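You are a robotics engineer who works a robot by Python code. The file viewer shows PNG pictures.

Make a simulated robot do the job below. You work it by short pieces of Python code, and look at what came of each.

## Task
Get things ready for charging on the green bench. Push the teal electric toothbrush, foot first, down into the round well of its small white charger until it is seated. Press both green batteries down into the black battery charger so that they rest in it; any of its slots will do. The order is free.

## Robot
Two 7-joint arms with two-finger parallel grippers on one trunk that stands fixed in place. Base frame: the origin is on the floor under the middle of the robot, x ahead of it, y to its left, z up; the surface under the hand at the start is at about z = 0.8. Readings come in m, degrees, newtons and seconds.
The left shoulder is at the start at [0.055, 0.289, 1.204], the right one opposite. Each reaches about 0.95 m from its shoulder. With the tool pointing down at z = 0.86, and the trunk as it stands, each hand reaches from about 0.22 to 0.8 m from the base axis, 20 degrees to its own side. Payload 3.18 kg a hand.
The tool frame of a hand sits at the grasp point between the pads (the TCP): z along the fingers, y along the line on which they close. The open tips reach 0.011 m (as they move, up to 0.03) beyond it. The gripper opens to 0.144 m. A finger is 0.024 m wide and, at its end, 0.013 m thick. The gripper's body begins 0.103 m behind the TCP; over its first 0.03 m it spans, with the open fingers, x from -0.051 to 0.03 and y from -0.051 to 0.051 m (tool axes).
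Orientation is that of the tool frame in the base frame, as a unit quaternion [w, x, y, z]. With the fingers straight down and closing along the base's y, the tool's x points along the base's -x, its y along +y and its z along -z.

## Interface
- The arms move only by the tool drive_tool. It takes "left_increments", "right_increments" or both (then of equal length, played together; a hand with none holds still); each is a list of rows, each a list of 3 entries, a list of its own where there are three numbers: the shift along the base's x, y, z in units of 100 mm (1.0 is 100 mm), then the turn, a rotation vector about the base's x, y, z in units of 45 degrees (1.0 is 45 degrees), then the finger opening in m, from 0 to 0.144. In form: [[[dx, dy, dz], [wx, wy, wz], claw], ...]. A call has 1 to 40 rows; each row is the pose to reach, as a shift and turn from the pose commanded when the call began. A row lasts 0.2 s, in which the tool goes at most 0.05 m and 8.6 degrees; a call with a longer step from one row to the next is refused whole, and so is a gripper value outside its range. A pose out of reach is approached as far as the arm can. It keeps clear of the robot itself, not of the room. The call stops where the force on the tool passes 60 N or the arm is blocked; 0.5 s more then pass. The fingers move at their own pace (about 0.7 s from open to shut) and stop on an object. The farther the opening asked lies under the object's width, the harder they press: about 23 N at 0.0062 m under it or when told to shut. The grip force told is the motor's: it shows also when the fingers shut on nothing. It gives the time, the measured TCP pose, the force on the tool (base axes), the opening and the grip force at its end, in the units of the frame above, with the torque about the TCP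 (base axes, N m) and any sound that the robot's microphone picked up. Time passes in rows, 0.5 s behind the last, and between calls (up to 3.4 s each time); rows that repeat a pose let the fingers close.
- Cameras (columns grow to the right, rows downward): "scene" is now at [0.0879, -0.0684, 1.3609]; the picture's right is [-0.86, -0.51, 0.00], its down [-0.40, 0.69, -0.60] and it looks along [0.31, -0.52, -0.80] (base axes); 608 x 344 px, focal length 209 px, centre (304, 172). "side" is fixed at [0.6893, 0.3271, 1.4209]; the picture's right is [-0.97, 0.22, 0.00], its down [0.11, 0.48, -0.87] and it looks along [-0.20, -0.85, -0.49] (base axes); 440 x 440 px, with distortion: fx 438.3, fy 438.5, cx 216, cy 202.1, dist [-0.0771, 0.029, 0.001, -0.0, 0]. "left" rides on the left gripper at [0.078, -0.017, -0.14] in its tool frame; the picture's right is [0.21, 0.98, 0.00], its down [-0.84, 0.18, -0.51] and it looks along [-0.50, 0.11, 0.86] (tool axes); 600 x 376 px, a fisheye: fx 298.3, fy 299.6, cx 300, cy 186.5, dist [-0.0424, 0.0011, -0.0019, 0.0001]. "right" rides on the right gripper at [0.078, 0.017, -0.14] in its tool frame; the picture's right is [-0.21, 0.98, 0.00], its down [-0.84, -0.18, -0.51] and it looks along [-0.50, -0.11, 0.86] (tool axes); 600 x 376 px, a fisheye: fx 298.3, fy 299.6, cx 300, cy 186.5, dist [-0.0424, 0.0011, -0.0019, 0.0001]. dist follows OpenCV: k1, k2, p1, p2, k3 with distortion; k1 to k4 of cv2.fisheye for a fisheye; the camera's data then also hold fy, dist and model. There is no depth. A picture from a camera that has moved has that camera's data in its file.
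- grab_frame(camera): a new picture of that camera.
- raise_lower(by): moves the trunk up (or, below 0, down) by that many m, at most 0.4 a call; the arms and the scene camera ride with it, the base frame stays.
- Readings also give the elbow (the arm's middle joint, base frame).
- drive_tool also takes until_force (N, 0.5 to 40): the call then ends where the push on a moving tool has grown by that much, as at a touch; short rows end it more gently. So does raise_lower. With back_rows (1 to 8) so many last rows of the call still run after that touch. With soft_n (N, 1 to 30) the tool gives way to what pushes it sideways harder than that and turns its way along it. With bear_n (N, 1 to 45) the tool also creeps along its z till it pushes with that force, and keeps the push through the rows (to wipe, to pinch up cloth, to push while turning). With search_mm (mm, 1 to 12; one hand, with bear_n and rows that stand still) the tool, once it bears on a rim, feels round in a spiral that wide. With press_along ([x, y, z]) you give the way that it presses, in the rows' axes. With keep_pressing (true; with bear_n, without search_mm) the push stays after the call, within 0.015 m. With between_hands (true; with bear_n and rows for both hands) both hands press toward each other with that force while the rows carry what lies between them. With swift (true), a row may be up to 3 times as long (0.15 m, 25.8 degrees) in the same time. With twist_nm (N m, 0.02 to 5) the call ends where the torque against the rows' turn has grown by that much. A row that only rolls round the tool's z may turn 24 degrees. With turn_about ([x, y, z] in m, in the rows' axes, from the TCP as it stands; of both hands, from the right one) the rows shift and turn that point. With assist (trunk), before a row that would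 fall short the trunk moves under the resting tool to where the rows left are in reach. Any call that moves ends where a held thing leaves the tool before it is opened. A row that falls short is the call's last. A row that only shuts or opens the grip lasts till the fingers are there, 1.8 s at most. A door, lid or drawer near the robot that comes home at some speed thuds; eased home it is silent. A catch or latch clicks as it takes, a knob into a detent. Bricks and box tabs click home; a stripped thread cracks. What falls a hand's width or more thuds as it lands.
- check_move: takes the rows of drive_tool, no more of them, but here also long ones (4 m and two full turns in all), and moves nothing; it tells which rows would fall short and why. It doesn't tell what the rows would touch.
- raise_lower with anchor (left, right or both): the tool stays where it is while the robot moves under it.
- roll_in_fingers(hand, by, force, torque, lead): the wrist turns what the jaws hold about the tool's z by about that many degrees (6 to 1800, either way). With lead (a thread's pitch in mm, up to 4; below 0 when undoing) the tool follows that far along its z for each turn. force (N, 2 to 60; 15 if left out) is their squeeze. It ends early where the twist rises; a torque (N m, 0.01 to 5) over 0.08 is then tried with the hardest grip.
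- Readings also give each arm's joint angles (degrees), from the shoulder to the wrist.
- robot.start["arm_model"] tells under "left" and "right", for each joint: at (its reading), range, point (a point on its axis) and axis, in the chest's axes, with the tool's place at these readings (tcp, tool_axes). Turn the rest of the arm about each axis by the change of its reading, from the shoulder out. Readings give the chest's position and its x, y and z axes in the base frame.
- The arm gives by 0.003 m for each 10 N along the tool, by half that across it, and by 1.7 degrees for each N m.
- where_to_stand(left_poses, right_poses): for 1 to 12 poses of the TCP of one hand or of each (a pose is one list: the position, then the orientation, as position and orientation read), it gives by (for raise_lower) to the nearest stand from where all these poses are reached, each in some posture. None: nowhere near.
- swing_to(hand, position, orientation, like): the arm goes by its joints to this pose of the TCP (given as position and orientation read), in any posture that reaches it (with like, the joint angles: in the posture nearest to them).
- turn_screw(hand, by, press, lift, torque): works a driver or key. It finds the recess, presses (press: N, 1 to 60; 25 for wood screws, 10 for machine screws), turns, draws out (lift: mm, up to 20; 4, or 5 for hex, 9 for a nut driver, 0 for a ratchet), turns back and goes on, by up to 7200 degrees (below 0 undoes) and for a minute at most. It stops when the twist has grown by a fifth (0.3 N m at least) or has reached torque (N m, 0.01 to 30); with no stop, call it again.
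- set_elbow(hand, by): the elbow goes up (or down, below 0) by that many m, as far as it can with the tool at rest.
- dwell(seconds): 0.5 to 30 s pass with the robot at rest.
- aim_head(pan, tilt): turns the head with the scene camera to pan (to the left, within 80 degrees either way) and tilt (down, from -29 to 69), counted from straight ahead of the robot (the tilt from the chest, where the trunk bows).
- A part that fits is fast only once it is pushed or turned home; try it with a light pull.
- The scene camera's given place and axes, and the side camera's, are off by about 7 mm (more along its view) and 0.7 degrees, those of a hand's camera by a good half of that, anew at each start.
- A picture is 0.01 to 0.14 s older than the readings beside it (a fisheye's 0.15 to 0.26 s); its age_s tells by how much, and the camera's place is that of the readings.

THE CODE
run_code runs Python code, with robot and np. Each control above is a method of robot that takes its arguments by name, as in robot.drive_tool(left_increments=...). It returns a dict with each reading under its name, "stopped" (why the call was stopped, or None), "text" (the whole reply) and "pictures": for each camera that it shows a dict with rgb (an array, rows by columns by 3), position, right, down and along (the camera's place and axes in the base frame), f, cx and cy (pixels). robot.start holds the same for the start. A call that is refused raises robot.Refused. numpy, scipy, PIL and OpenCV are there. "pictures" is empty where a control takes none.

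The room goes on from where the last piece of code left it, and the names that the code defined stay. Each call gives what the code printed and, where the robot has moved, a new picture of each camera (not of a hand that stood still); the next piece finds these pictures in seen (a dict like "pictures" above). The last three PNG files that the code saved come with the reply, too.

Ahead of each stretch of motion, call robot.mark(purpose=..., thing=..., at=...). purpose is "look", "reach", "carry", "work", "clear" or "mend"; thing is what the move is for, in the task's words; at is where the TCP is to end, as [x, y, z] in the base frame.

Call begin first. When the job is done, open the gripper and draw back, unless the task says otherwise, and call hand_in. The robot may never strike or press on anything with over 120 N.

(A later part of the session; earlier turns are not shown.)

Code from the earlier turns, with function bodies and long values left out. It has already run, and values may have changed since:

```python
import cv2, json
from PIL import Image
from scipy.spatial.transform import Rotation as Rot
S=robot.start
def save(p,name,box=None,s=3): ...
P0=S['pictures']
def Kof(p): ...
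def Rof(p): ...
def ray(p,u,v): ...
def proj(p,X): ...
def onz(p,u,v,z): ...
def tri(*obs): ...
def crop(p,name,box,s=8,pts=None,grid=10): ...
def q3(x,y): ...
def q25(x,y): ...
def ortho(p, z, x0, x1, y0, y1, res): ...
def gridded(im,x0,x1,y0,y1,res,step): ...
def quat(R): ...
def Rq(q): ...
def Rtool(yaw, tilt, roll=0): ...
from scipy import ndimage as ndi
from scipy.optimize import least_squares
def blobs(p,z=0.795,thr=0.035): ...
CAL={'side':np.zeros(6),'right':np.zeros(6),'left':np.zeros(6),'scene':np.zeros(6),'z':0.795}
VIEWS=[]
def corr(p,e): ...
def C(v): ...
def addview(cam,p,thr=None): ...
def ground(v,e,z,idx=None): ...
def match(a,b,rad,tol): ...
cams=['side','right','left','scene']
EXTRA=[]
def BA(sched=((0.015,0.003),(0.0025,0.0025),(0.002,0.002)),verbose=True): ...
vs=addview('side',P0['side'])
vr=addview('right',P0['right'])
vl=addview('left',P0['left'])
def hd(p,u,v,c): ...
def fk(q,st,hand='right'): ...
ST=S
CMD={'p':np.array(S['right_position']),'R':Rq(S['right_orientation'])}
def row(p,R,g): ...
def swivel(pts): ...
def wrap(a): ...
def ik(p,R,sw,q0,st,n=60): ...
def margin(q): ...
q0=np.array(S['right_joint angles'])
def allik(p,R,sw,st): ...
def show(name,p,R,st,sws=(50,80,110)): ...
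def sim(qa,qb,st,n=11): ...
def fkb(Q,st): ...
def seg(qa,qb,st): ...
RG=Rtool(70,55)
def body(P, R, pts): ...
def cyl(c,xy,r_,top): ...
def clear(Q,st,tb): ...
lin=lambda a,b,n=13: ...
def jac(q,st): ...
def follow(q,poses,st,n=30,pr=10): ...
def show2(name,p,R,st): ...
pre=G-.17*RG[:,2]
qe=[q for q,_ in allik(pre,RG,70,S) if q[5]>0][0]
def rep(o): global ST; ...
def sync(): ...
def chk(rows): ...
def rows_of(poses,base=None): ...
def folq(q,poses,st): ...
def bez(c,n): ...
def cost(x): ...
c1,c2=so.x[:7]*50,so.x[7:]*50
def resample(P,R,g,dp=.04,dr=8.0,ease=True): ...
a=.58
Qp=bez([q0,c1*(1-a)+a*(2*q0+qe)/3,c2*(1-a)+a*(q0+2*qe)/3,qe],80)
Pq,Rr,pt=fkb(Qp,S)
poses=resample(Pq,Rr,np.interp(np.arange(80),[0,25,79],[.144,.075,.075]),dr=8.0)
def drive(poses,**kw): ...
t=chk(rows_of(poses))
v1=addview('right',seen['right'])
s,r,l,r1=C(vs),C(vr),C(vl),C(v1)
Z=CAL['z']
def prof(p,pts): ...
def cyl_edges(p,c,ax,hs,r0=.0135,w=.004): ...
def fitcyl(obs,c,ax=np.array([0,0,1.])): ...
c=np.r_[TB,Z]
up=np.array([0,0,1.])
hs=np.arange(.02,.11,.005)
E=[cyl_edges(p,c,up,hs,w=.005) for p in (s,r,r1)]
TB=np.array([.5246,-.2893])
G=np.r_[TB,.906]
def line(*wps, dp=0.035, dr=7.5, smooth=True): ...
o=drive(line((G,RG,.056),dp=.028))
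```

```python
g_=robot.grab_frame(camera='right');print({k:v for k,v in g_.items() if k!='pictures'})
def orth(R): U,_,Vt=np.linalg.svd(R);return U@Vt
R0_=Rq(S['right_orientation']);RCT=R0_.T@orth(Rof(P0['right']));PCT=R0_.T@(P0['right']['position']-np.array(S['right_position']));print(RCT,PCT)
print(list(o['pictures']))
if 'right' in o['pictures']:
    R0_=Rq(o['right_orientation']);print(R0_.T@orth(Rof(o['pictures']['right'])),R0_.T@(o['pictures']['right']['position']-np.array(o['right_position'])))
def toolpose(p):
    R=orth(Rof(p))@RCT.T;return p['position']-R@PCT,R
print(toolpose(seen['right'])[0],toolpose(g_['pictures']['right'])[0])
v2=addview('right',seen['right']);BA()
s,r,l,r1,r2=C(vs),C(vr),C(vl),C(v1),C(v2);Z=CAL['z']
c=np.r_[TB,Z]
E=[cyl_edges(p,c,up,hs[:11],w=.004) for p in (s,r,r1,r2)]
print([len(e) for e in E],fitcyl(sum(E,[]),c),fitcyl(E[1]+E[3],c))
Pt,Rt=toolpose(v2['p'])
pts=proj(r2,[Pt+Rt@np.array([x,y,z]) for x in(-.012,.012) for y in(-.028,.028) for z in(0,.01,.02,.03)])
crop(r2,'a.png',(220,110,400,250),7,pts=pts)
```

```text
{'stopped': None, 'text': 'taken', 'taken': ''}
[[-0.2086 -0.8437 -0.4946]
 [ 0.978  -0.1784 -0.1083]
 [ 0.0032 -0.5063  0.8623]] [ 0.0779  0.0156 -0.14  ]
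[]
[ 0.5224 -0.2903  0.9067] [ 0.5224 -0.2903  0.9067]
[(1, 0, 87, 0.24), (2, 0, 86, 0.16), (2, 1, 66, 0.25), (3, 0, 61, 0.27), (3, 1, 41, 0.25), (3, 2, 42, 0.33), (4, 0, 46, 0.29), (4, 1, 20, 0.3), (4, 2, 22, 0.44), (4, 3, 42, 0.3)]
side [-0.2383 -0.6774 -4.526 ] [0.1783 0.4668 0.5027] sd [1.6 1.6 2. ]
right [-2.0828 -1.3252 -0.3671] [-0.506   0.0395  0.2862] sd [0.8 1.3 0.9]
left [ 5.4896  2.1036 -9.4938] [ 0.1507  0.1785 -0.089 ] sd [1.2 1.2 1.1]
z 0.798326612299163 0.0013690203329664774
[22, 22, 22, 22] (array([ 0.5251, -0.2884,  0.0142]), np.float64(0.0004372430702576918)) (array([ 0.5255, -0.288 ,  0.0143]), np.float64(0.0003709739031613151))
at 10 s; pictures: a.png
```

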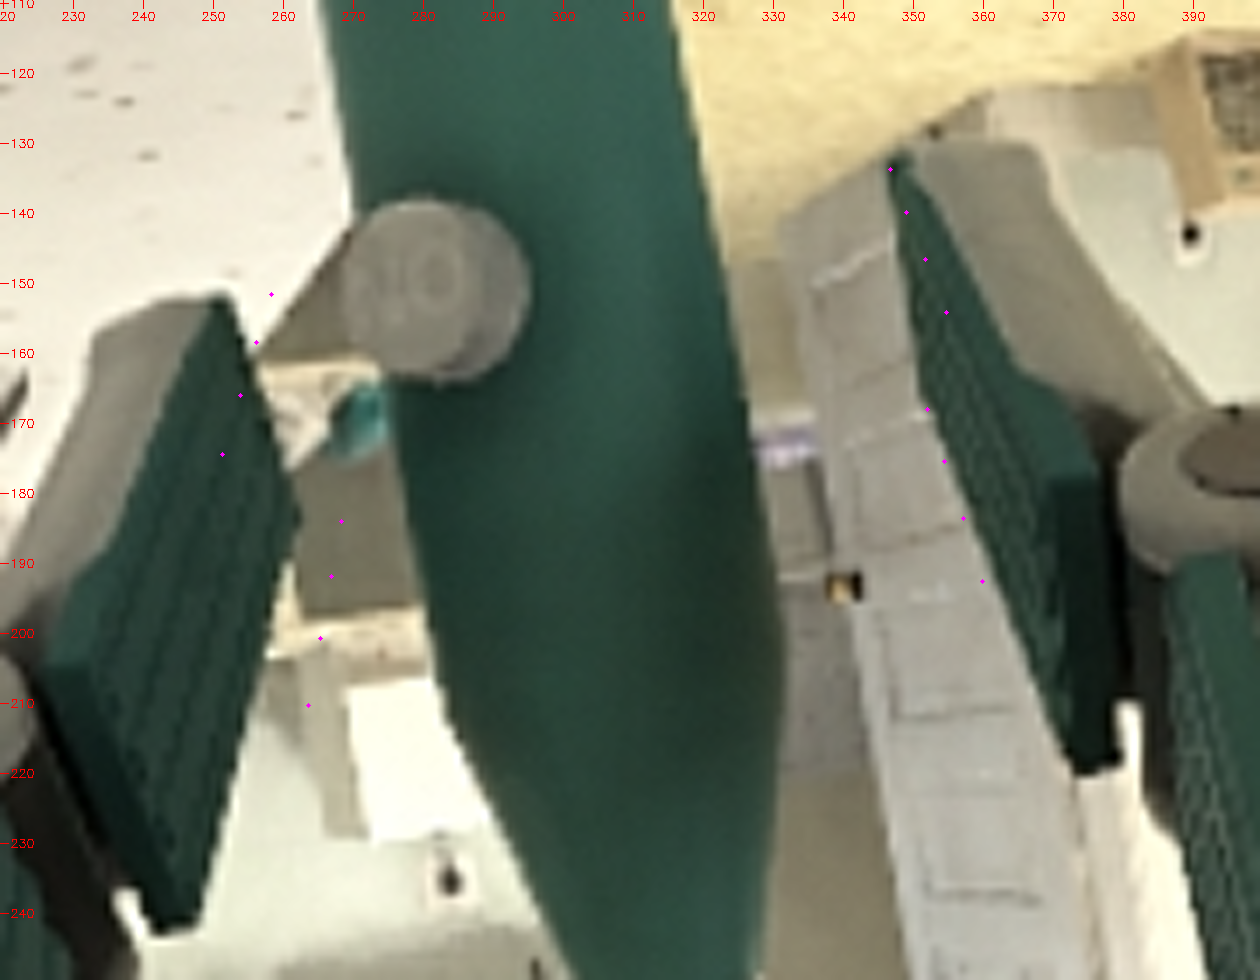

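```python
a_=np.radians(12.1);b_=np.arcsin(.5063)
RCT=np.array([[-np.sin(a_),np.cos(a_),0],[-np.cos(a_)*np.cos(b_),-np.sin(a_)*np.cos(b_),-np.sin(b_)],[-np.cos(a_)*np.sin(b_),-np.sin(a_)*np.sin(b_),np.cos(b_)]]).T
PCT=np.array([.0782,.0168,-.14])
print(RCT);print(toolpose(P0['right'])[0],fk(q0,S)[0],toolpose(v1['p'])[0],toolpose(v2['p'])[0],fk(o['right_joint angles'],o)[0],o['chest position'],o['chest axes'])
TIPS=[(.144,[(180.9,180.5),(195.7,211.7),(425.3,131.3),(426,168.5)]),(.075,[(238,155.5),(249.5,188),(361.5,130),(365.5,166.5)]),(.056,[(251.5,151.5),(262.5,184),(346.5,131.5),(351,167)])]
def toolcam(p,e):
    q=dict(p);q['position']=PCT;q['right'],q['down'],q['along']=RCT.T;return corr(q,e)
tc=toolcam(v2['p'],CAL['right'])
def tipfit(tc,uv):
    def f(x): return (proj(tc,[[x[0]+sx*.0124,x[1]+sy*x[3]/2,x[2]] for sy in(-1,1) for sx in(1,-1)])-uv).ravel()
    so=least_squares(f,[0,0,.02,.08]);return so.x*1000,so.fun
for w,uv in TIPS:
    print(w,tipfit(tc,np.array(uv)))
    X=[]
    for (u,v),sx in zip(uv,(1,-1,1,-1)):
        o_,d=ray(tc,u,v);X.append(o_+d*(sx*.012-o_[0])/d[0])
    print(np.array(X)*1000)
```

```text
[[-0.2096 -0.8432 -0.4951]
 [ 0.9778 -0.1808 -0.1061]
 [ 0.     -0.5063  0.8624]]
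[ 0.4312 -0.5339  1.137 ] [ 0.4318 -0.5334  1.1367] [ 0.4778 -0.4217  1.0032] [ 0.5239 -0.2907  0.9069] [ 0.5239 -0.2919  0.9062] [0.0357, -0.0005, 1.2039] [[0.9997, 0.0, -0.0241], [0.0, 1.0, 0.0], [0.0241, 0.0, 0.9997]]
0.144 (array([ -1.7782,  -0.5071,  13.8887, 151.4914]), array([ 0.1468, -0.3343, -0.2039,  0.151 , -0.051 ,  0.2339,  0.0854, -0.0469]))
[[ 12.     -74.3768  10.3998]
 [-12.     -74.0282  10.4742]
 [ 12.      74.2024  11.1457]
 [-12.      73.7735  10.3009]]
0.075 (array([ 0.1048, -0.1257, 27.6002, 77.5043]), array([ 0.0786, -0.245 , -0.0545,  0.4379, -0.3686,  0.2552,  0.3585, -0.4316]))
[[ 12.     -39.2625  28.4784]
 [-12.     -38.7525  27.6376]
 [ 12.      39.0958  29.1562]
 [-12.      38.2186  26.5944]]
0.056 (array([-0.8994, -0.515 , 31.8977, 60.4345]), array([ 0.2105, -0.3973, -0.2905,  0.1158, -0.4582,  0.3884,  0.5425, -0.1013]))
[[ 12.     -30.4516  30.0651]
 [-12.     -29.9012  29.5864]
 [ 12.      29.9577  31.1416]
 [-12.      29.1384  29.5085]]
at 10 s; pictures: none, as the robot has not moved
```

```python
def tipres(E,z):
    tc=toolcam(v2['p'],E['right']);out=[]
    for (w,uv),zt in zip(TIPS,(.011,.0275,.0295)):
        d=proj(tc,[[sx*.012,sy*(w+.0037)/2,zt] for sy in(-1,1) for sx in(1,-1)])-np.array(uv)
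        out+=list(d.mean(0)/[.7,1.5])
    return np.array(out)
EXTRA.append(tipres)
robot.mark(purpose='reach',thing='teal electric toothbrush',at=G.tolist())
o=drive([(G,RG,.034),(G,RG,.014)])
if .02<o['right_gripper_width']<.03:
    L1=G+[.045,-.06,.09]
    robot.mark(purpose='carry',thing='teal electric toothbrush',at=L1.tolist())
    o=drive(line((G+[0,0,.08],RG,.014),(L1,Rtool(62,55),.014),dp=.025))
```

```text
stopped: None t 11.0
   right_position [0.5232, -0.2915, 0.9046]
   right_orientation [0.381, -0.507, 0.727, 0.264]
   right_ft_force [0.3, -1.1, -0.6]
   right_mean force [0.25, -0.12, 0.11]
   right_torque [-0.01, -0.04, -0.03]
   right_gripper_width 0.0281
   right_grasp_force 22.5
   right_joint angles [11.7, 41.3, 0.0, 106.8, -119.0, 95.0, 98.7]
   right_elbow [0.1375, -0.5293, 0.9413]
   right joints allow a turn about the tool's z of [100.0, -270.0]
  err mm [-1.4 -2.2 -1.4] deg [ 0.15 -0.21 -0.29]
stopped: None t 12.9
   right_position [0.5704, -0.3511, 0.9957]
   right_orientation [0.395, -0.455, 0.762, 0.237]
   right_ft_force [-0.1, 0.2, -0.9]
   right_torque [0.02, 0.02, -0.02]
   right_gripper_width 0.0281
   right_grasp_force 22.7
   right_joint angles [22.7, 46.3, 2.5, 102.5, -119.2, 100.2, 105.8]
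   right_elbow [0.1758, -0.5528, 0.9801]
   right joints allow a turn about the tool's z of [90.0, -280.0]
  err mm [ 0.8 -1.8 -0.3] deg [-0.08  0.15 -0.26]
at 13 s; pictures: scene, right, side
```

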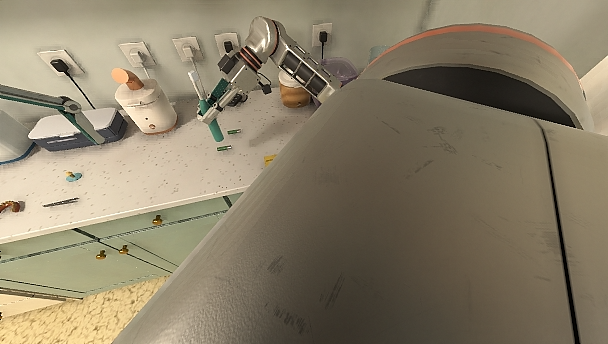

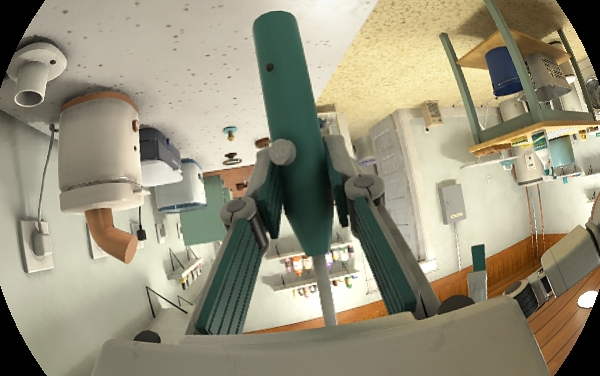

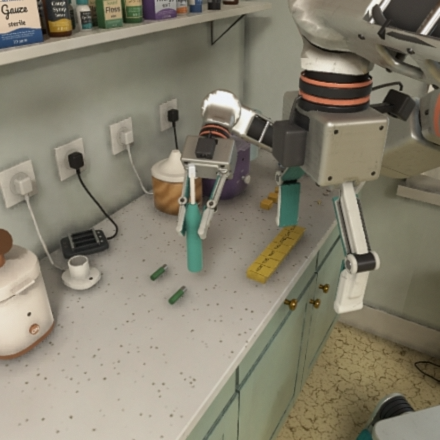

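```python
HV=[(v1,pre,RG),(v2,G,RG)]
def fused(p,cp=None,cR=None,st=None):
    Pt,Rt=toolpose(p);cp=CMD['p'] if cp is None else cp;cR=CMD['R'] if cR is None else cR
    Ps=[Pt,cp,cp];Rs=[Rt,cR,cR]
    if st is not None: Ps.append(np.array(st['right_position']));Rs.append(Rq(st['right_orientation']))
    P=np.mean(Ps,0);R=Rot.from_matrix(np.array(Rs)).mean().as_matrix()
    q=dict(p);q['position']=P+R@PCT;q['right'],q['down'],q['along']=(R@RCT).T;q['tp']=P;q['tR']=R;return q
v1['p']=fused(v1['p'],pre,RG,{'right_position':[0.4789,-0.4201,1.0012],'right_orientation':[0.379,-0.509,0.726,0.265]})
v2['p']=fused(v2['p'],G,RG,{'right_position':[0.5232,-0.2915,0.9047],'right_orientation':[0.381,-0.507,0.727,0.264]})
v3=addview('right',fused(seen['right'],st=ST))
def BA(sched=((0.012,0.003),(0.0025,0.0025),(0.0018,0.0018)),verbose=True):
    for rad,tol in sched:
        M=[(i,j,match(VIEWS[i],VIEWS[j],rad,tol)) for i in range(len(VIEWS)) for j in range(i)]
        M=[m for m in M if len(m[2])>=5]
        x0=np.r_[np.concatenate([CAL[c] for c in cams]),CAL['z'],np.concatenate([v['e'] for v in VIEWS])]
        def f(x,rob=True):
            E={c:x[6*k:6*k+6] for k,c in enumerate(cams)};z=x[24];ve=x[25:].reshape(-1,6)
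            G=[ground(v,E[v['cam']]+ve[k],z) for k,v in enumerate(VIEWS)]
            res=[]
            for i,j,m in M:
                sg=0.25*np.hypot(G[i][1][m[:,0]],G[j][1][m[:,1]])+.00005
                r_=((G[i][0][m[:,0]]-G[j][0][m[:,1]])/sg[:,None]).ravel()
                res.append(np.sign(r_)*np.sqrt(np.log1p(r_**2)) if rob else r_)
            if not rob: return res
            for c in cams:
                k=1 if c in('side','scene') else .65
                res.append(E[c]/np.r_[.004*k,.004*k,.007*k,[np.radians(.45*k)]*3])
            res.append((ve/np.r_[[.0006]*3,[np.radians(.12)]*3]).ravel())
            for g_ in EXTRA: res.append(np.atleast_1d(g_(E,z)))
            return np.concatenate(res)
        so=least_squares(f,x0,x_scale=1e-3,max_nfev=15);x=so.x
        for k,c in enumerate(cams): CAL[c]=x[6*k:6*k+6]
        CAL['z']=x[24]
        for k,v in enumerate(VIEWS): v['e']=x[25+6*k:31+6*k]
    sd=np.sqrt(np.diag(np.linalg.inv(so.jac.T@so.jac)))
    if verbose:
        print([(i,j,len(m),round(float(np.median(np.abs(r_))),2)) for (i,j,m),r_ in zip(M,f(x,False))][-8:])
        for k,c in enumerate(cams[:2]): print(c,CAL[c][:3]*1000,np.degrees(CAL[c][3:]),'sd',np.round(sd[6*k:6*k+3]*1000,1))
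        print('z',CAL['z'],sd[24],'last view e',VIEWS[-1]['e'][:3]*1000,np.degrees(VIEWS[-1]['e'][3:]))
BA()
def chest(t): return {'chest position':[0.0357+.07*t,0,1.204-.2*t],'chest axes':Rot.from_euler('y',1.4+13.6*t,degrees=True).as_matrix().T}
qn=np.array(ST['right_joint angles'])
for dz in (.12,.18,.24):
    q=qn
    for sw in range(50,140,2):
        q,e,pts=ik(CMD['p'],CMD['R'],sw,q,S)
        if pts[3,2]>.98+dz: break
    print('dz',dz,sw,np.round(q))
    for t in np.linspace(0,1,20): q=folq(q,[(CMD['p'],CMD['R'])],chest(t))[0]
    follow(q,[(CMD['p'],CMD['R']),([.804,-.48,.975],Rtool(30,55)),([.804,-.48,.92],Rtool(30,55)),([.72,-.53,.96],Rtool(30,50)),([.635,-.457,.83],Rtool(42,22)),([.78,-.62,.85],Rtool(12,22)),([.6,-.38,.83],Rtool(42,22)),([.78,-.58,.85],Rtool(12,22))],chest(1),pr=30)
```

```text
[(4, 1, 20, 0.36), (4, 2, 22, 0.57), (4, 3, 42, 0.34), (5, 0, 58, 0.25), (5, 1, 28, 0.38), (5, 2, 33, 0.33), (5, 3, 46, 0.47), (5, 4, 34, 0.37)]
side [-1.6265 -0.5257 -4.0667] [0.1747 0.5269 0.5354] sd [1.5 1.1 2.2]
right [-1.8751 -1.1133 -0.6509] [-0.4922  0.0618  0.3265] sd [0.4 0.5 0.7]
z 0.7983266629210423 0.0008727090113543313 last view e [ 0.7548 -0.431   0.7665] [0.2343 0.352  0.0857]
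dz 0.12 76 [ 35.  71. -32. 103. -83.  66. 112.]
   [ 64.  79. -19. 111. -83.  86. 126.] 65 [ 0.21 -0.64  0.97]
   [  85.   57.  -35.   75. -117.   84.  134.] 53 [ 0.33 -0.58  0.95]
   [  77.   58.  -33.   78. -114.   78.  135.] 55 [ 0.32 -0.59  0.92]
   [  77.   71.  -32.   85. -110.   88.  133.] 59 [ 0.26 -0.63  0.96]
   [  79.   71.  -47.   99. -123.  107.  130.] 71 [ 0.26 -0.62  0.96]
   [  98.   51.  -54.   46. -141.  107.  125.] 60 [ 0.38 -0.55  0.99]
   [  77.   69.  -45.  113. -125.  107.  144.] 71 [ 0.27 -0.62  0.95]
   [  96.   52.  -53.   56. -142.  108.  132.] 61 [ 0.37 -0.56  0.98]
dz 0.18 88 [ 60.  77. -64. 103. -69.  56. 109.]
   [ 86.  84. -46. 111. -75.  79. 124.] 73 [ 0.19 -0.65  1.  ]
   [  95.   62.  -53.   75. -104.   75.  137.] 64 [ 0.32 -0.6   0.98]
   [  87.   64.  -52.   78. -101.   68.  138.] 68 [ 0.31 -0.6   0.96]
   [  91.   75.  -52.   85. -100.   80.  135.] 69 [ 0.24 -0.63  0.99]
   [  92.   73.  -64.   99. -116.  100.  133.] 78 [ 0.26 -0.63  0.98]
   [ 104.   53.  -68.   46. -129.  101.  129.] 70 [ 0.37 -0.56  1.01]
   [  91.   72.  -63.  113. -118.   99.  148.] 78 [ 0.26 -0.63  0.98]
   [ 102.   54.  -67.   56. -130.  101.  136.] 71 [ 0.36 -0.57  1.  ]
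dz 0.24 102 [ 109.   77. -121.  103.  -50.   46.  100.]
   [ 140.   85. -104.  111.  -69.   74.  122.] 79 [ 0.18 -0.65  1.03]
   [ 131.   65. -109.   75.  -72.   55.  137.] 92 [ 0.29 -0.61  1.07]
   [ 125.   66. -109.   78.  -70.   48.  136.] 95 [ 0.29 -0.61  1.05]
   [ 138.   77. -111.   85.  -81.   66.  135.] 86 [ 0.22 -0.64  1.05]
   [ 138.   73. -120.   99.  -97.   82.  137.] 96 [ 0.25 -0.63  1.06]
   [ 126.   52. -119.   46.  -88.   83.  134.] 106 [ 0.36 -0.56  1.07]
   [ 139.   72. -120.  113. -101.   79.  153.] 96 [ 0.25 -0.63  1.06]
   [ 128.   53. -119.   56.  -91.   80.  143.] 105 [ 0.35 -0.56  1.08]
at 13 s; pictures: none, as the robot has not moved
```

```python
robot.mark(purpose='carry',thing='teal electric toothbrush',at=[.804,-.48,.975])
o=rep(robot.set_elbow(hand='right',by=.20))
if o['right_elbow'][2]>1.14:
    o=rep(robot.raise_lower(by=-.2,anchor='right'))
print(o['text'])
```

```text
stopped: None t 15.6
   right_position [0.5707, -0.3511, 0.9956]
   right_orientation [0.395, -0.455, 0.762, 0.237]
   right_ft_force [-0.6, -0.5, -1.3]
   right_torque [-0.01, 0.0, 0.0]
   right_gripper_width 0.0281
   right_grasp_force 23.3
   right_joint angles [70.6, 78.3, -76.1, 102.5, -65.1, 53.4, 107.5]
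   right_elbow [0.1559, -0.6371, 1.1732]
stopped: None t 19.5
   right_position [0.5702, -0.3504, 0.9958]
   right_orientation [0.398, -0.458, 0.759, 0.237]
   right_ft_force [-0.9, -0.6, -0.3]
   right_torque [0.03, -0.01, 0.03]
   right_gripper_width 0.0281
   right_grasp_force 22.6
   right_joint angles [104.6, 90.3, -47.2, 116.5, -70.1, 76.8, 123.9]
   right_elbow [0.1879, -0.6524, 1.0096]
t: 19.5
left_position: [0.4946, -0.0255, 0.9384]
left_orientation: [0.0, -0.003, 1.0, -0.002]
left_ft_force: [-0.4, 1.5, -0.2]
left_torque: [0.0, 0.04, 0.03]
left_gripper_width: 0.1441
left_grasp_force: 0.0
left_joint angles: [150.3, 8.6, -87.5, 100.0, -97.9, 111.1, -123.4]
left_elbow: [0.4829, 0.3127, 1.1678]
right_position: [0.5702, -0.3504, 0.9958]
right_orientation: [0.398, -0.458, 0.759, 0.237]
right_ft_force: [-0.9, -0.6, -0.3]
right_torque: [0.03, -0.01, 0.03]
right_gripper_width: 0.0281
right_grasp_force: 22.6
right_joint angles: [104.6, 90.3, -47.2, 116.5, -70.1, 76.8, 123.9]
right_elbow: [0.1879, -0.6524, 1.0096]
trunk travel left (down, up): [-0.084, 0.285]
chest position: [0.1428, 0.0012, 1.006]
chest axes: [[0.8438, 0.0001, -0.5366], [0.0, 1.0, 0.0001], [0.5366, -0.0001, 0.8438]]
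head pan, tilt: [-59.7, 52.8]
at 20 s; pictures: scene, left, side
```

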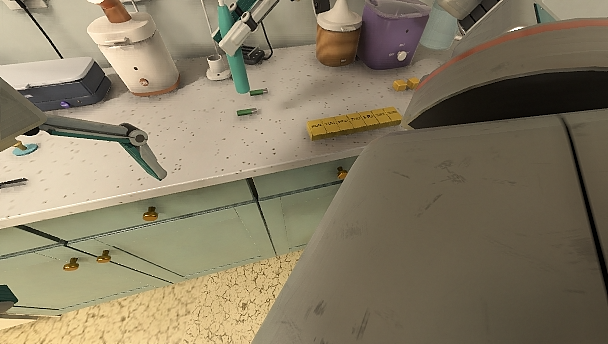

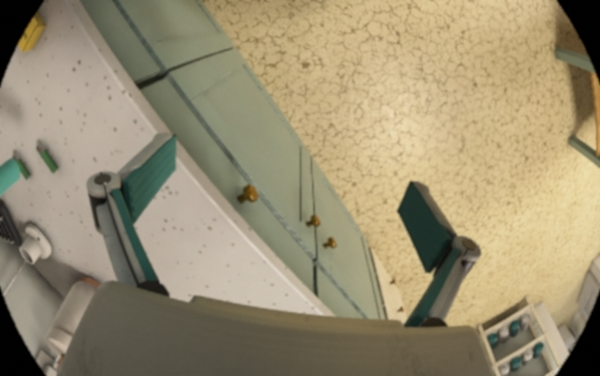

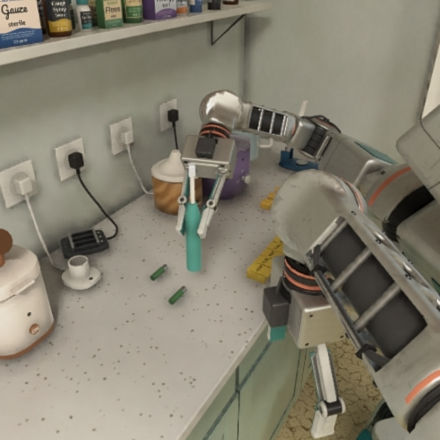

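```python
Z=CAL['z']
def circ(c,r_,n=24): a=np.linspace(0,2*np.pi,n,endpoint=False);return np.array(c)+np.c_[r_*np.cos(a),r_*np.sin(a),0*a]
W,e_=tri((C(vs),77.5,260.3),(C(vr),364.8,262),(C(v1),42.6,116.6));print(W,e_)
def orthos(vws,z,c,h,res,name,pts=None,step=.01,gamma=1):
    Bx=(c[0]-h,c[0]+h,c[1]-h,c[1]+h,res);ims=[]
    for v in vws:
        im=ortho(C(v),z,*Bx);im=(255*(im/255.)**gamma).astype(np.uint8);im=gridded(im,*Bx,step)
        if pts is not None:
            for X in pts: cv2.circle(im,(int(round((Bx[3]-X[1])/res)),int(round((Bx[1]-X[0])/res))),1,(0,255,255),-1)
        ims.append(im)
    Image.fromarray(np.hstack(ims)).save(name)
orthos([vs,vr,v1,v3],W[2],W,.03,.00016,'a.png',np.r_[circ(W,.0155),circ(W,.019)])
```

```text
[ 0.8052 -0.4812  0.8502] [0.5, 0.4, 0.5]
at 20 s; pictures: a.png
```

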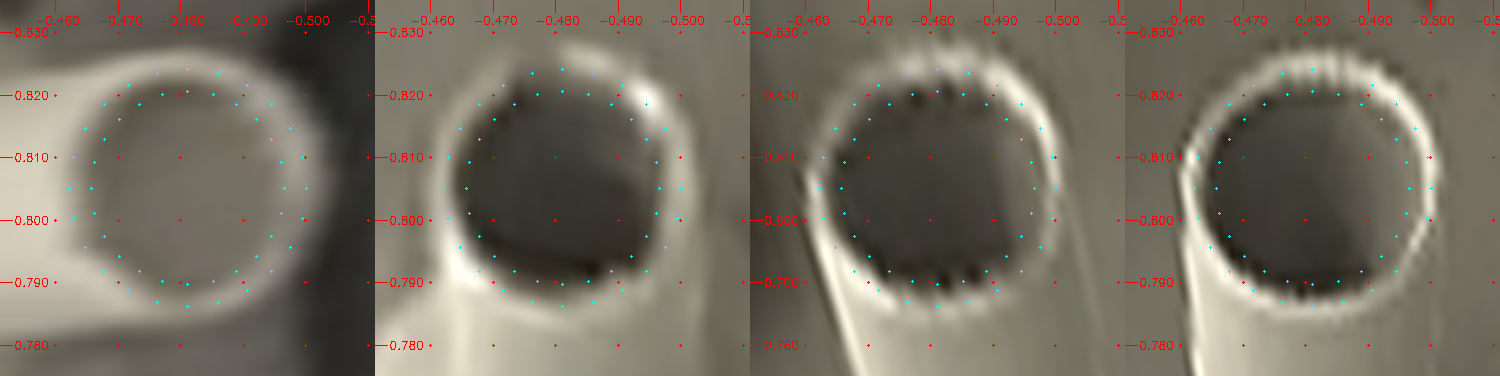

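```python
W=np.array([.8055,-.4808,.850])
c=np.r_[TB,Z]
E=[cyl_edges(C(v),c,up,hs[:11],w=.004) for v in (vs,vr,v1,v2)];x,_=fitcyl(sum(E,[]),c)
r2=C(v2);tc=toolcam(v2['p'],CAL['right'])
def tool_of(v): 
    q=C(v);tc=toolcam(v['p'],CAL['right']);R=Rof(q)@Rof(tc).T;return q['position']-R@tc['position'],R
Pt,Rt=tool_of(v2);FOOT=Rt.T@(np.r_[x[:2],Z]-Pt);print(x,Pt,FOOT);FOOT[1]=0
RW=Rtool(30,55);H=W+[0,0,.007]-RW@FOOT;print(H)
poses=line((H+[-.03,.015,.03],RW,.014),(H,RW,.014),dp=.03)
Qf=folq(ST['right_joint angles'],poses,ST);print(Qf[-1],fkb(Qf,ST)[2][-1,3]);t=chk(rows_of(poses));print(t)
robot.mark(purpose='carry',thing='teal electric toothbrush',at=H.tolist())
if t.startswith('every'): o=drive(poses)
```

```text
[ 0.5256 -0.2885  0.0142] [ 0.5243 -0.2915  0.9059] [0.0863 0.0001 0.0642]
[ 0.8028 -0.4824  0.9645]
[ 108.6991   68.5467  -52.3793   83.6195 -101.351    72.2961  140.7985] [ 0.3159 -0.6172  0.9765]
every row is in reach
stopped: None t 22.5
   right_position [0.801, -0.484, 0.9656]
   right_orientation [0.446, -0.23, 0.857, 0.12]
   right_ft_force [-0.6, -0.3, -0.9]
   right_torque [0.0, 0.0, 0.01]
   right_gripper_width 0.0281
   right_grasp_force 22.4
   right_joint angles [110.1, 69.1, -53.3, 84.1, -101.1, 72.4, 141.2]
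   right_elbow [0.3152, -0.6253, 0.978]
   right joints allow a turn about the tool's z of [30.0, -310.0]
  err mm [-1.8 -1.6  1.1] deg [0.02 0.02 0.06]
at 22 s; pictures: scene, right, side
```

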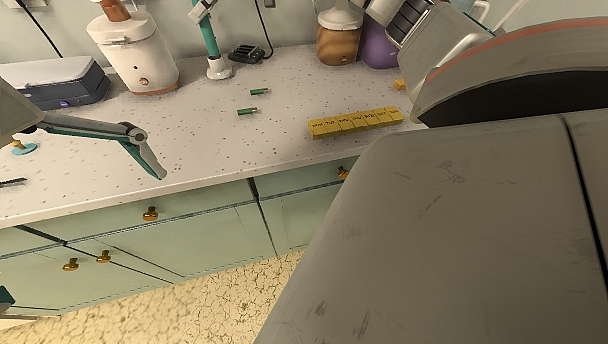

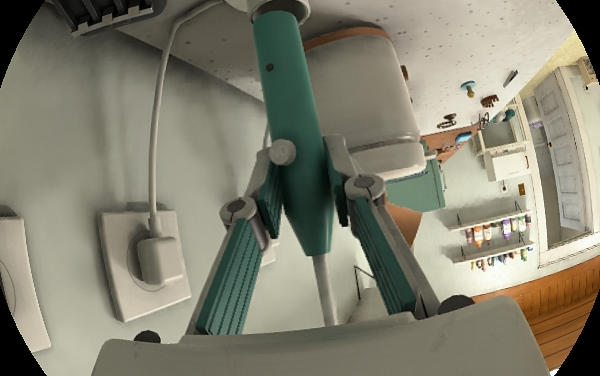

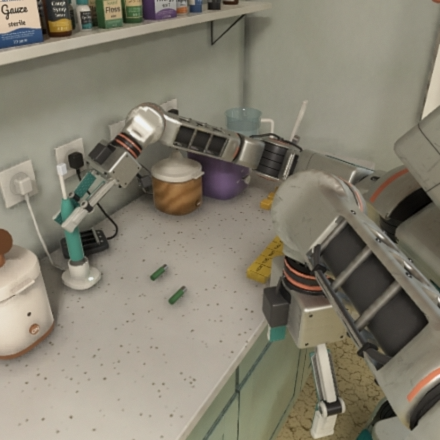

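```python
ph=corr(fused(seen['right'],st=ST),CAL['right']);ps=corr(seen['side'],CAL['side']+vs['e'])
print(toolpose(seen['right'])[0],ph['tp'])
F=ph['tp']+ph['tR']@FOOT;print('foot',F)
crop(ph,'a.png',(225,0,335,60),12,pts=proj(ph,np.r_[circ(W,.0198,36),circ(F+[0,0,.003],.0142,18)]))
crop(ps,'b.png',(52,225,108,295),14,pts=proj(ps,np.r_[circ(W,.0198,36),circ(F+[0,0,.003],.0142,18)]))
E=[cyl_edges(p,F,up,np.arange(.008,.05,.003),r0=.014,w=.005) for p in (ps,ph)];print([len(e) for e in E],fitcyl(sum(E,[]),F))
crop(ph,'c.png',(50,0,190,60),10)
```

```text
[ 0.8028 -0.4845  0.9644] [ 0.8023 -0.4833  0.9648]
foot [ 0.805  -0.4818  0.8572]
[0, 18] (array([ 0.6557, -0.5503,  0.    ]), np.float64(7.740396568114875e-11))
at 22 s; pictures: a.png, b.png, c.png
```

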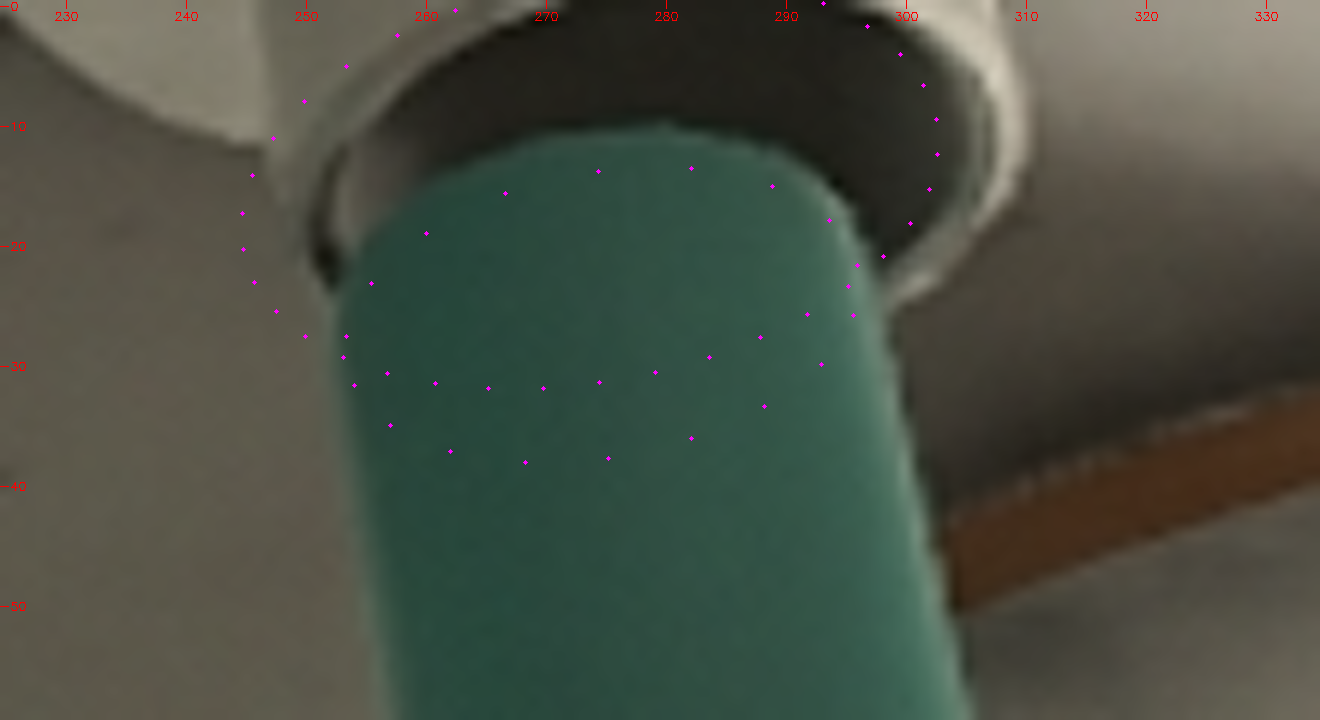

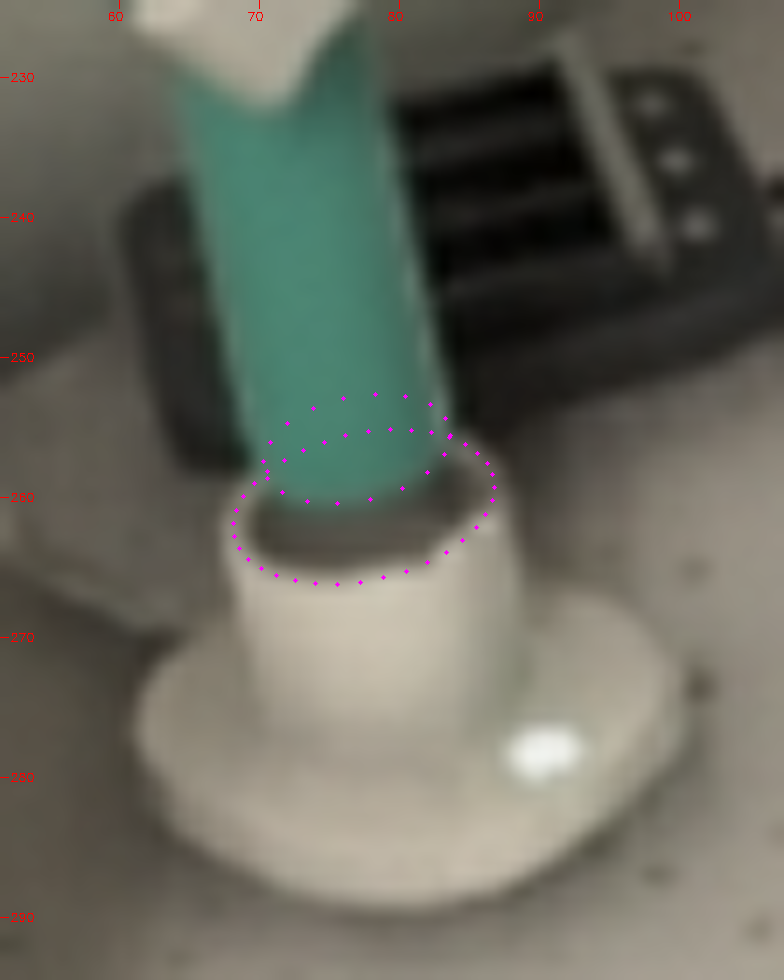

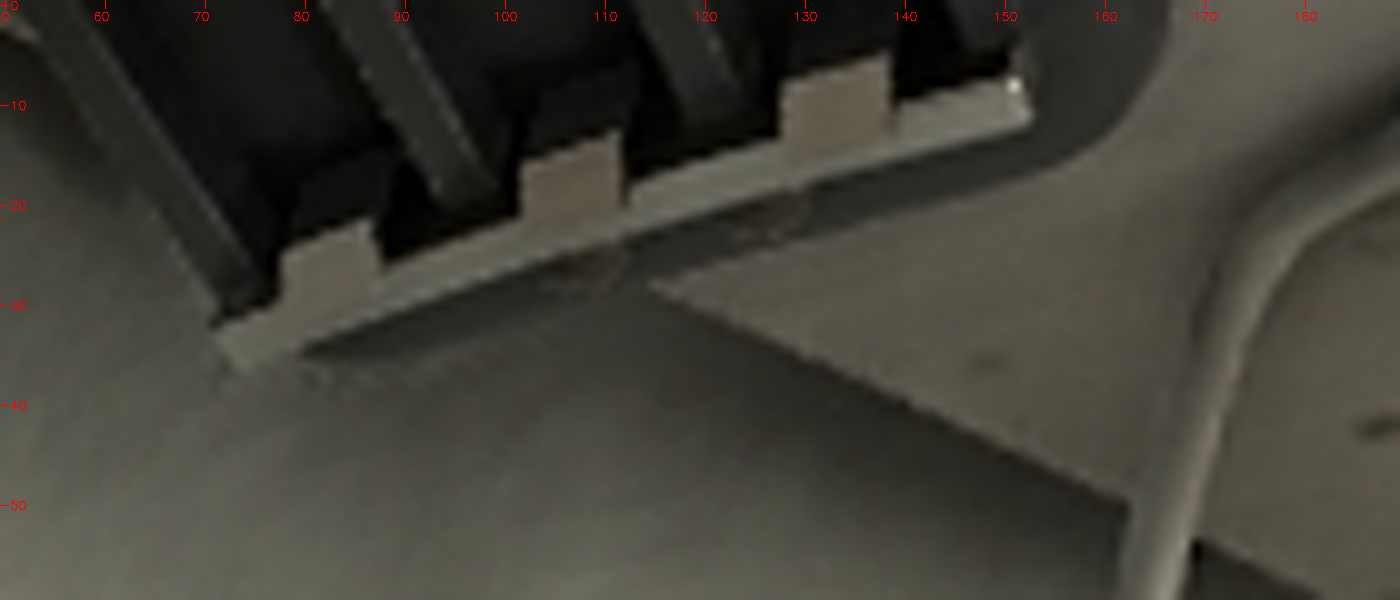

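```python
vW=dict(cam='right',p=fused(seen['right'],st=ST),e=np.zeros(6))
H2=H+[-.0005,.0036,0]
robot.mark(purpose='work',thing='teal electric toothbrush',at=(H2+[0,0,-.045]).tolist())
poses=[(H2+[0,0,-.002],RW,.014)]+[(H2+[0,0,-d],RW,.014) for d in np.arange(.005,.0561,.003)]
o=drive(poses,until_force=14)
```

```text
stopped: stopped in row 18 (right hand): the force on the tool changed by as much as was asked; the commanded pose now lies on the row's line, as far along as the tool got t 26.6
   right_position [0.8025, -0.4805, 0.9261]
   right_orientation [0.45, -0.226, 0.855, 0.121]
   right_ft_force [-0.4, 1.5, 2.2]
   right_torque [0.11, 0.06, -0.03]
   right_gripper_width 0.0281
   right_grasp_force 22.8
   right_joint angles [103.9, 70.4, -52.2, 86.4, -98.6, 65.7, 142.5]
   right_elbow [0.3036, -0.6257, 0.9605]
   right joints allow a turn about the tool's z of [30.0, -310.0]
   stopped in row 18 (right hand) the force on the tool changed by as much as was asked; the commanded pose now lies on the row's line, as far along as the tool got
  err mm [ 0.2 -1.7 17.6] deg [ 0.46 -0.39 -0.28]
at 27 s; pictures: scene, right, side
```

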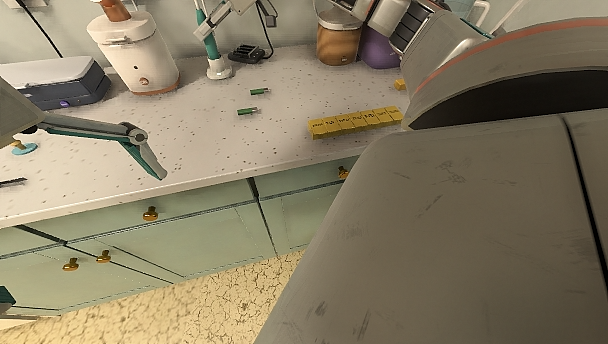

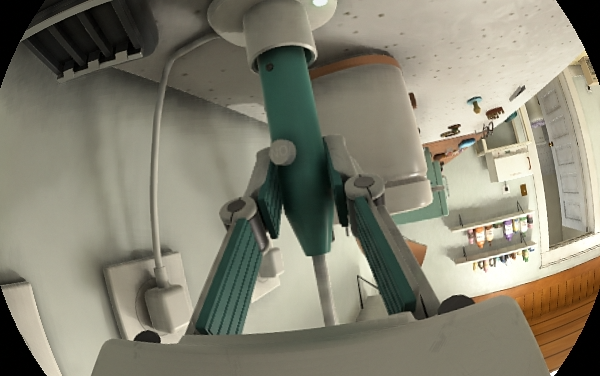

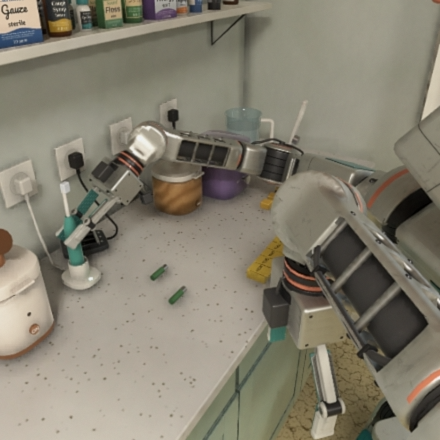

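```python
pA=seen['right'];vW2=dict(cam='right',p=fused(seen['right'],st=ST),e=np.zeros(6))
robot.mark(purpose='work',thing='teal electric toothbrush',at=(CMD['p']+[0,0,-.003]).tolist())
o=drive([(CMD['p'],CMD['R'],.014)]*6,bear_n=24,press_along=[0,0,-1])
pB=robot.grab_frame(camera='right')['pictures']['right']
crop(np.hstack([pA['rgb'][0:100,220:340],pB['rgb'][0:100,220:340]]),'a.png',(0,0,240,100),6)
```

```text
stopped: None t 28.1
   right_position [0.8022, -0.4803, 0.9258]
   right_orientation [0.456, -0.226, 0.852, 0.12]
   right_ft_force [0.6, 0.2, 25.3]
   right_mean force [0.64, 0.34, 17.18]
   right_torque [0.13, -0.03, 0.03]
   right_gripper_width 0.0281
   right_grasp_force 22.2
   right_joint angles [102.8, 70.6, -51.9, 86.6, -98.1, 64.3, 142.5]
   right_elbow [0.3032, -0.6243, 0.96]
   right joints allow a turn about the tool's z of [30.0, -310.0]
  err mm [-0.3  0.2 -0.3] deg [ 0.1  -0.77 -0.06]
at 28 s; pictures: scene, side, a.png
```

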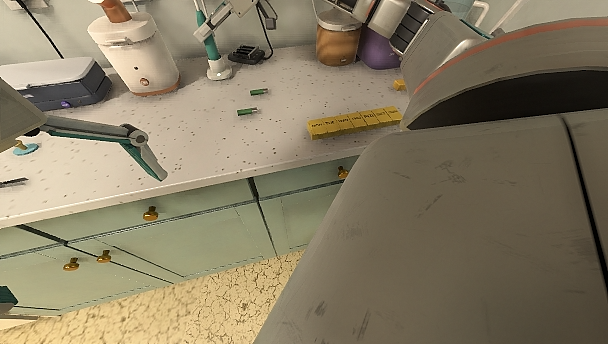

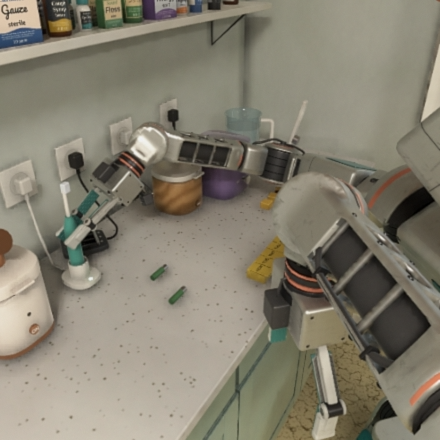

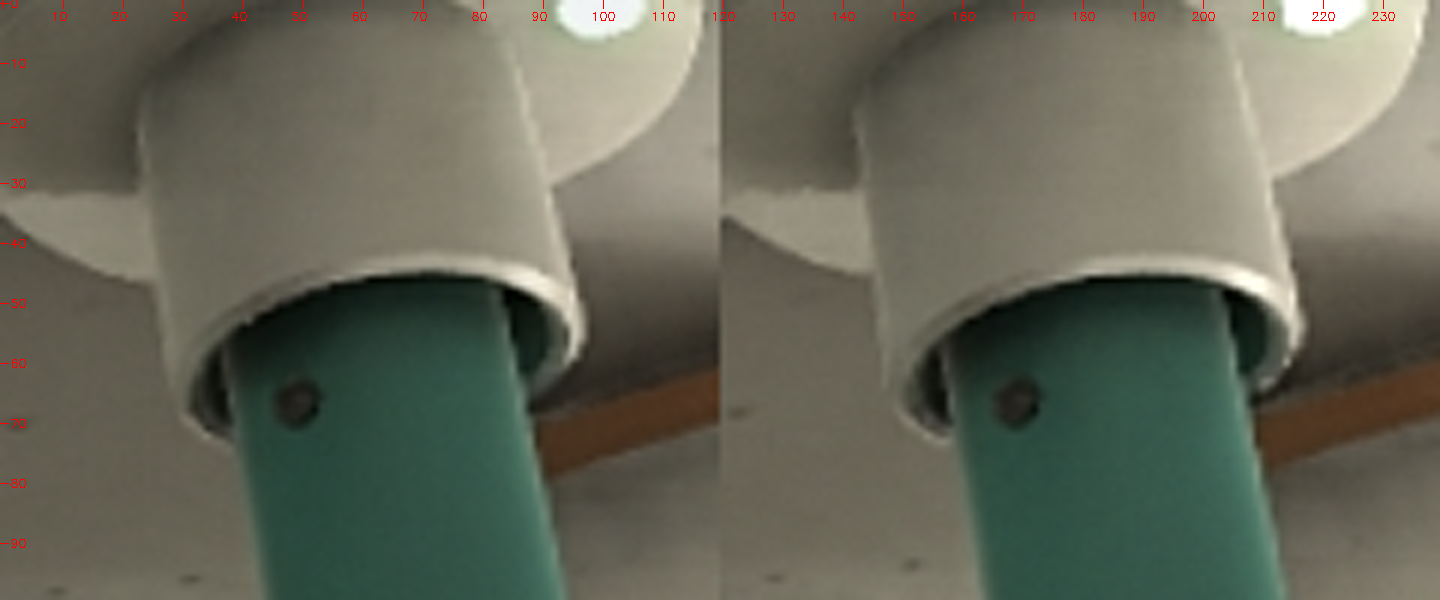

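```python
tc=toolcam(pA,CAL['right']);Pt,Rt=tool_of(v2)
# the hand camera placed in a frame whose origin is the brush's foot, z along the brush
q=dict(tc);q['position']=Rt@(tc['position']-FOOT);q['right'],q['down'],q['along']=(Rt@Rof(tc)).T
def cp(x,y): return (220+(x+.5)/6-.5,(y+.5)/6-.5)
def fitc(cam,uvs,x0,rfix=None):
    rs=[ray(cam,*u) for u in uvs]
    def f(x):
        return [np.linalg.norm((o_+d*(x[2]-o_[2])/d[2])[:2]-x[:2])-(rfix or x[3]) for o_,d in rs]
    so=least_squares(f,x0);return so.x,np.round(so.fun*1000,2)
rim=[cp(*a) for a in [(586,330),(572,370),(540,400),(565,285),(500,258),(420,254),(330,270),(250,305),(200,350),(183,400),(200,430),(228,442)]]
for rf in (.020,.021,.0213): print(rf,fitc(q,rim,[0,0,.03],rf))
x,_=fitc(q,rim,[0,0,.03],.0205)
for uv in [cp(148,90),cp(175,50),cp(225,15)]:
    o_,d=ray(q,*uv);t=np.arange(.1,.3,.0001);X=o_+d*t[:,None];i=np.argmax(np.linalg.norm(X[:,:2]-x[:2],axis=1)<.0205);print(X[i])
crop(pA,'a.png',(200,0,350,100),9,pts=proj(q,np.r_[circ([x[0],x[1],0],.0205,48),circ(x,.0205,48)]))
im=(255*(pA['rgb']/255.)**.55).astype(np.uint8);crop(im,'b.png',(15,0,175,90),9)
```

```text
0.02 (array([-0.0056, -0.0076,  0.0362]), array([-0.35, -0.14,  0.08,  0.14,  0.3 ,  0.17, -0.  , -0.21, -0.41,  0.05,  0.43, -0.09]))
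0.021 (array([-0.0023, -0.0006,  0.0319]), array([-0.37, -0.14,  0.09,  0.15,  0.32,  0.18, -0.  , -0.22, -0.43,  0.05,  0.45, -0.09]))
0.0213 (array([-0.0013,  0.0016,  0.0306]), array([-0.38, -0.14,  0.09,  0.15,  0.32,  0.18, -0.  , -0.23, -0.44,  0.05,  0.45, -0.09]))
[ 0.0108 -0.0183 -0.0034]
[ 0.0041 -0.0229 -0.0025]
[-0.0032 -0.0245 -0.002 ]
at 28 s; pictures: a.png, b.png
```

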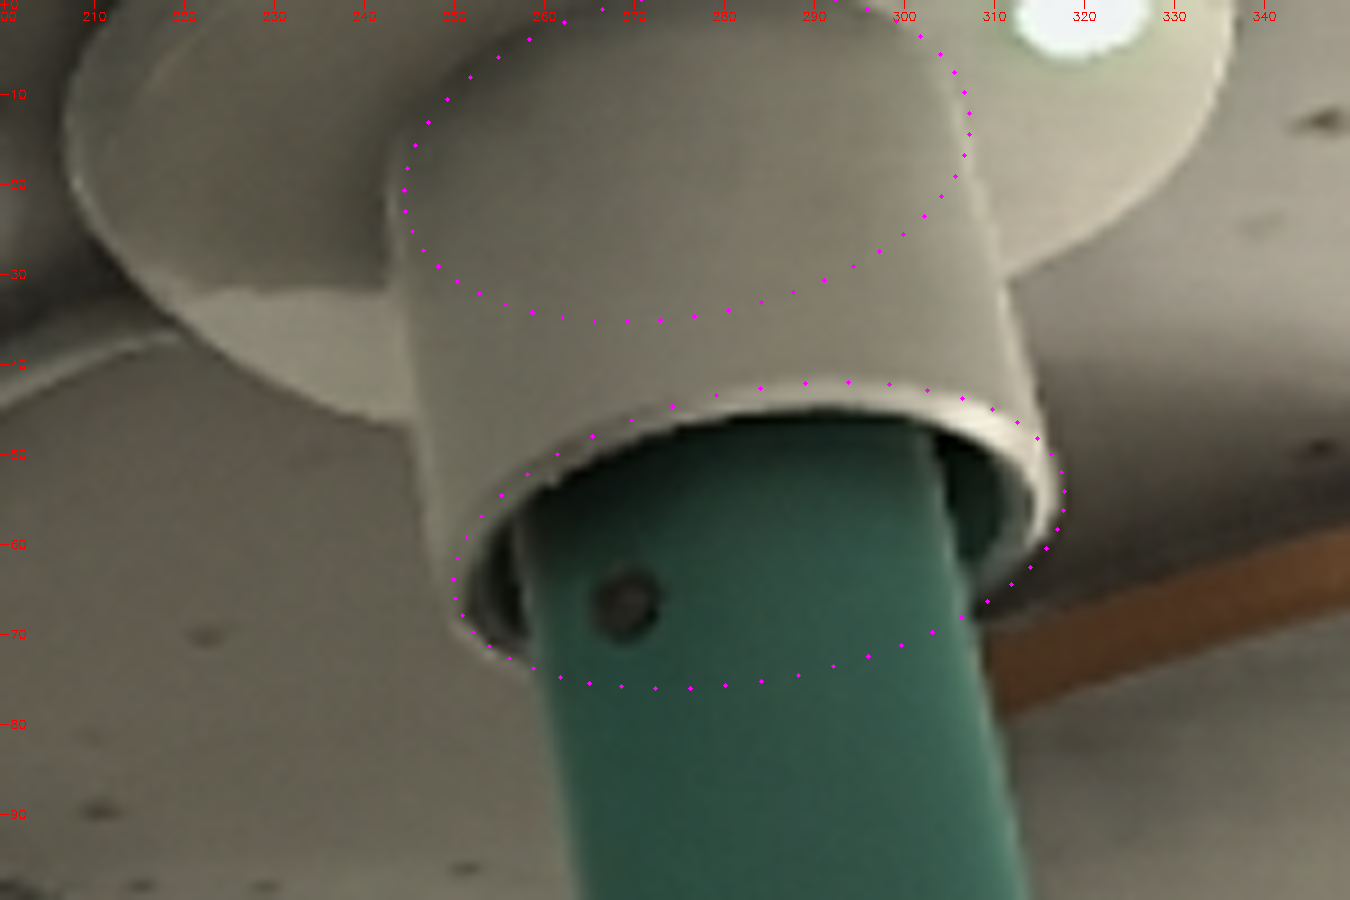

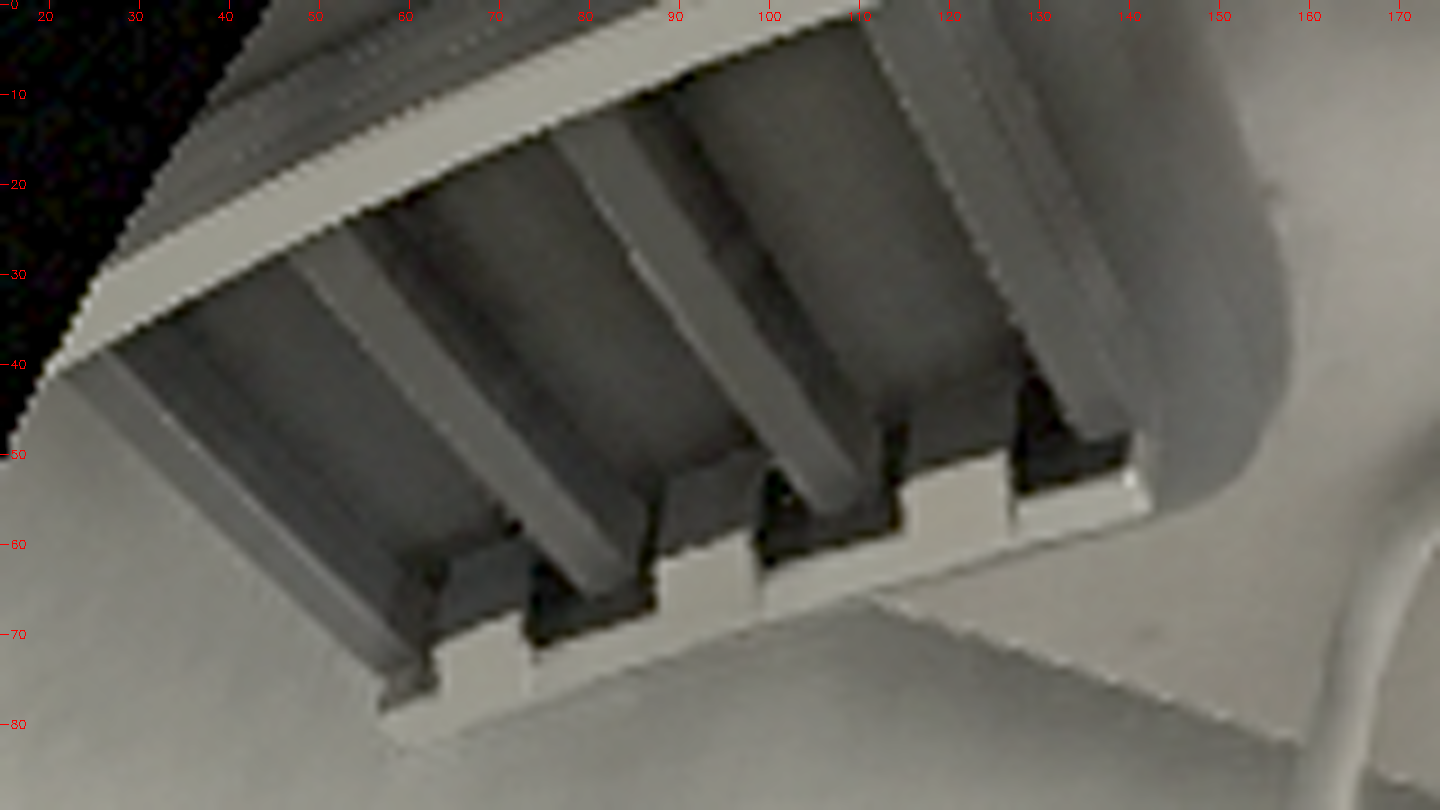

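```python
im=np.clip(vW['p']['rgb'].astype(float)*3.5,0,255).astype(np.uint8);crop(im,'a.png',(235,0,320,40),14)
orthos([vs,vr,vW2],.828,[.80,-.603],.06,.00024,'b.png',gamma=.6,step=.02)
orthos([vs,vr,v1],Z+.007,[.62,-.415],.075,.0003,'c.png',step=.02)
```

```text
at 28 s; pictures: a.png, b.png, c.png
```

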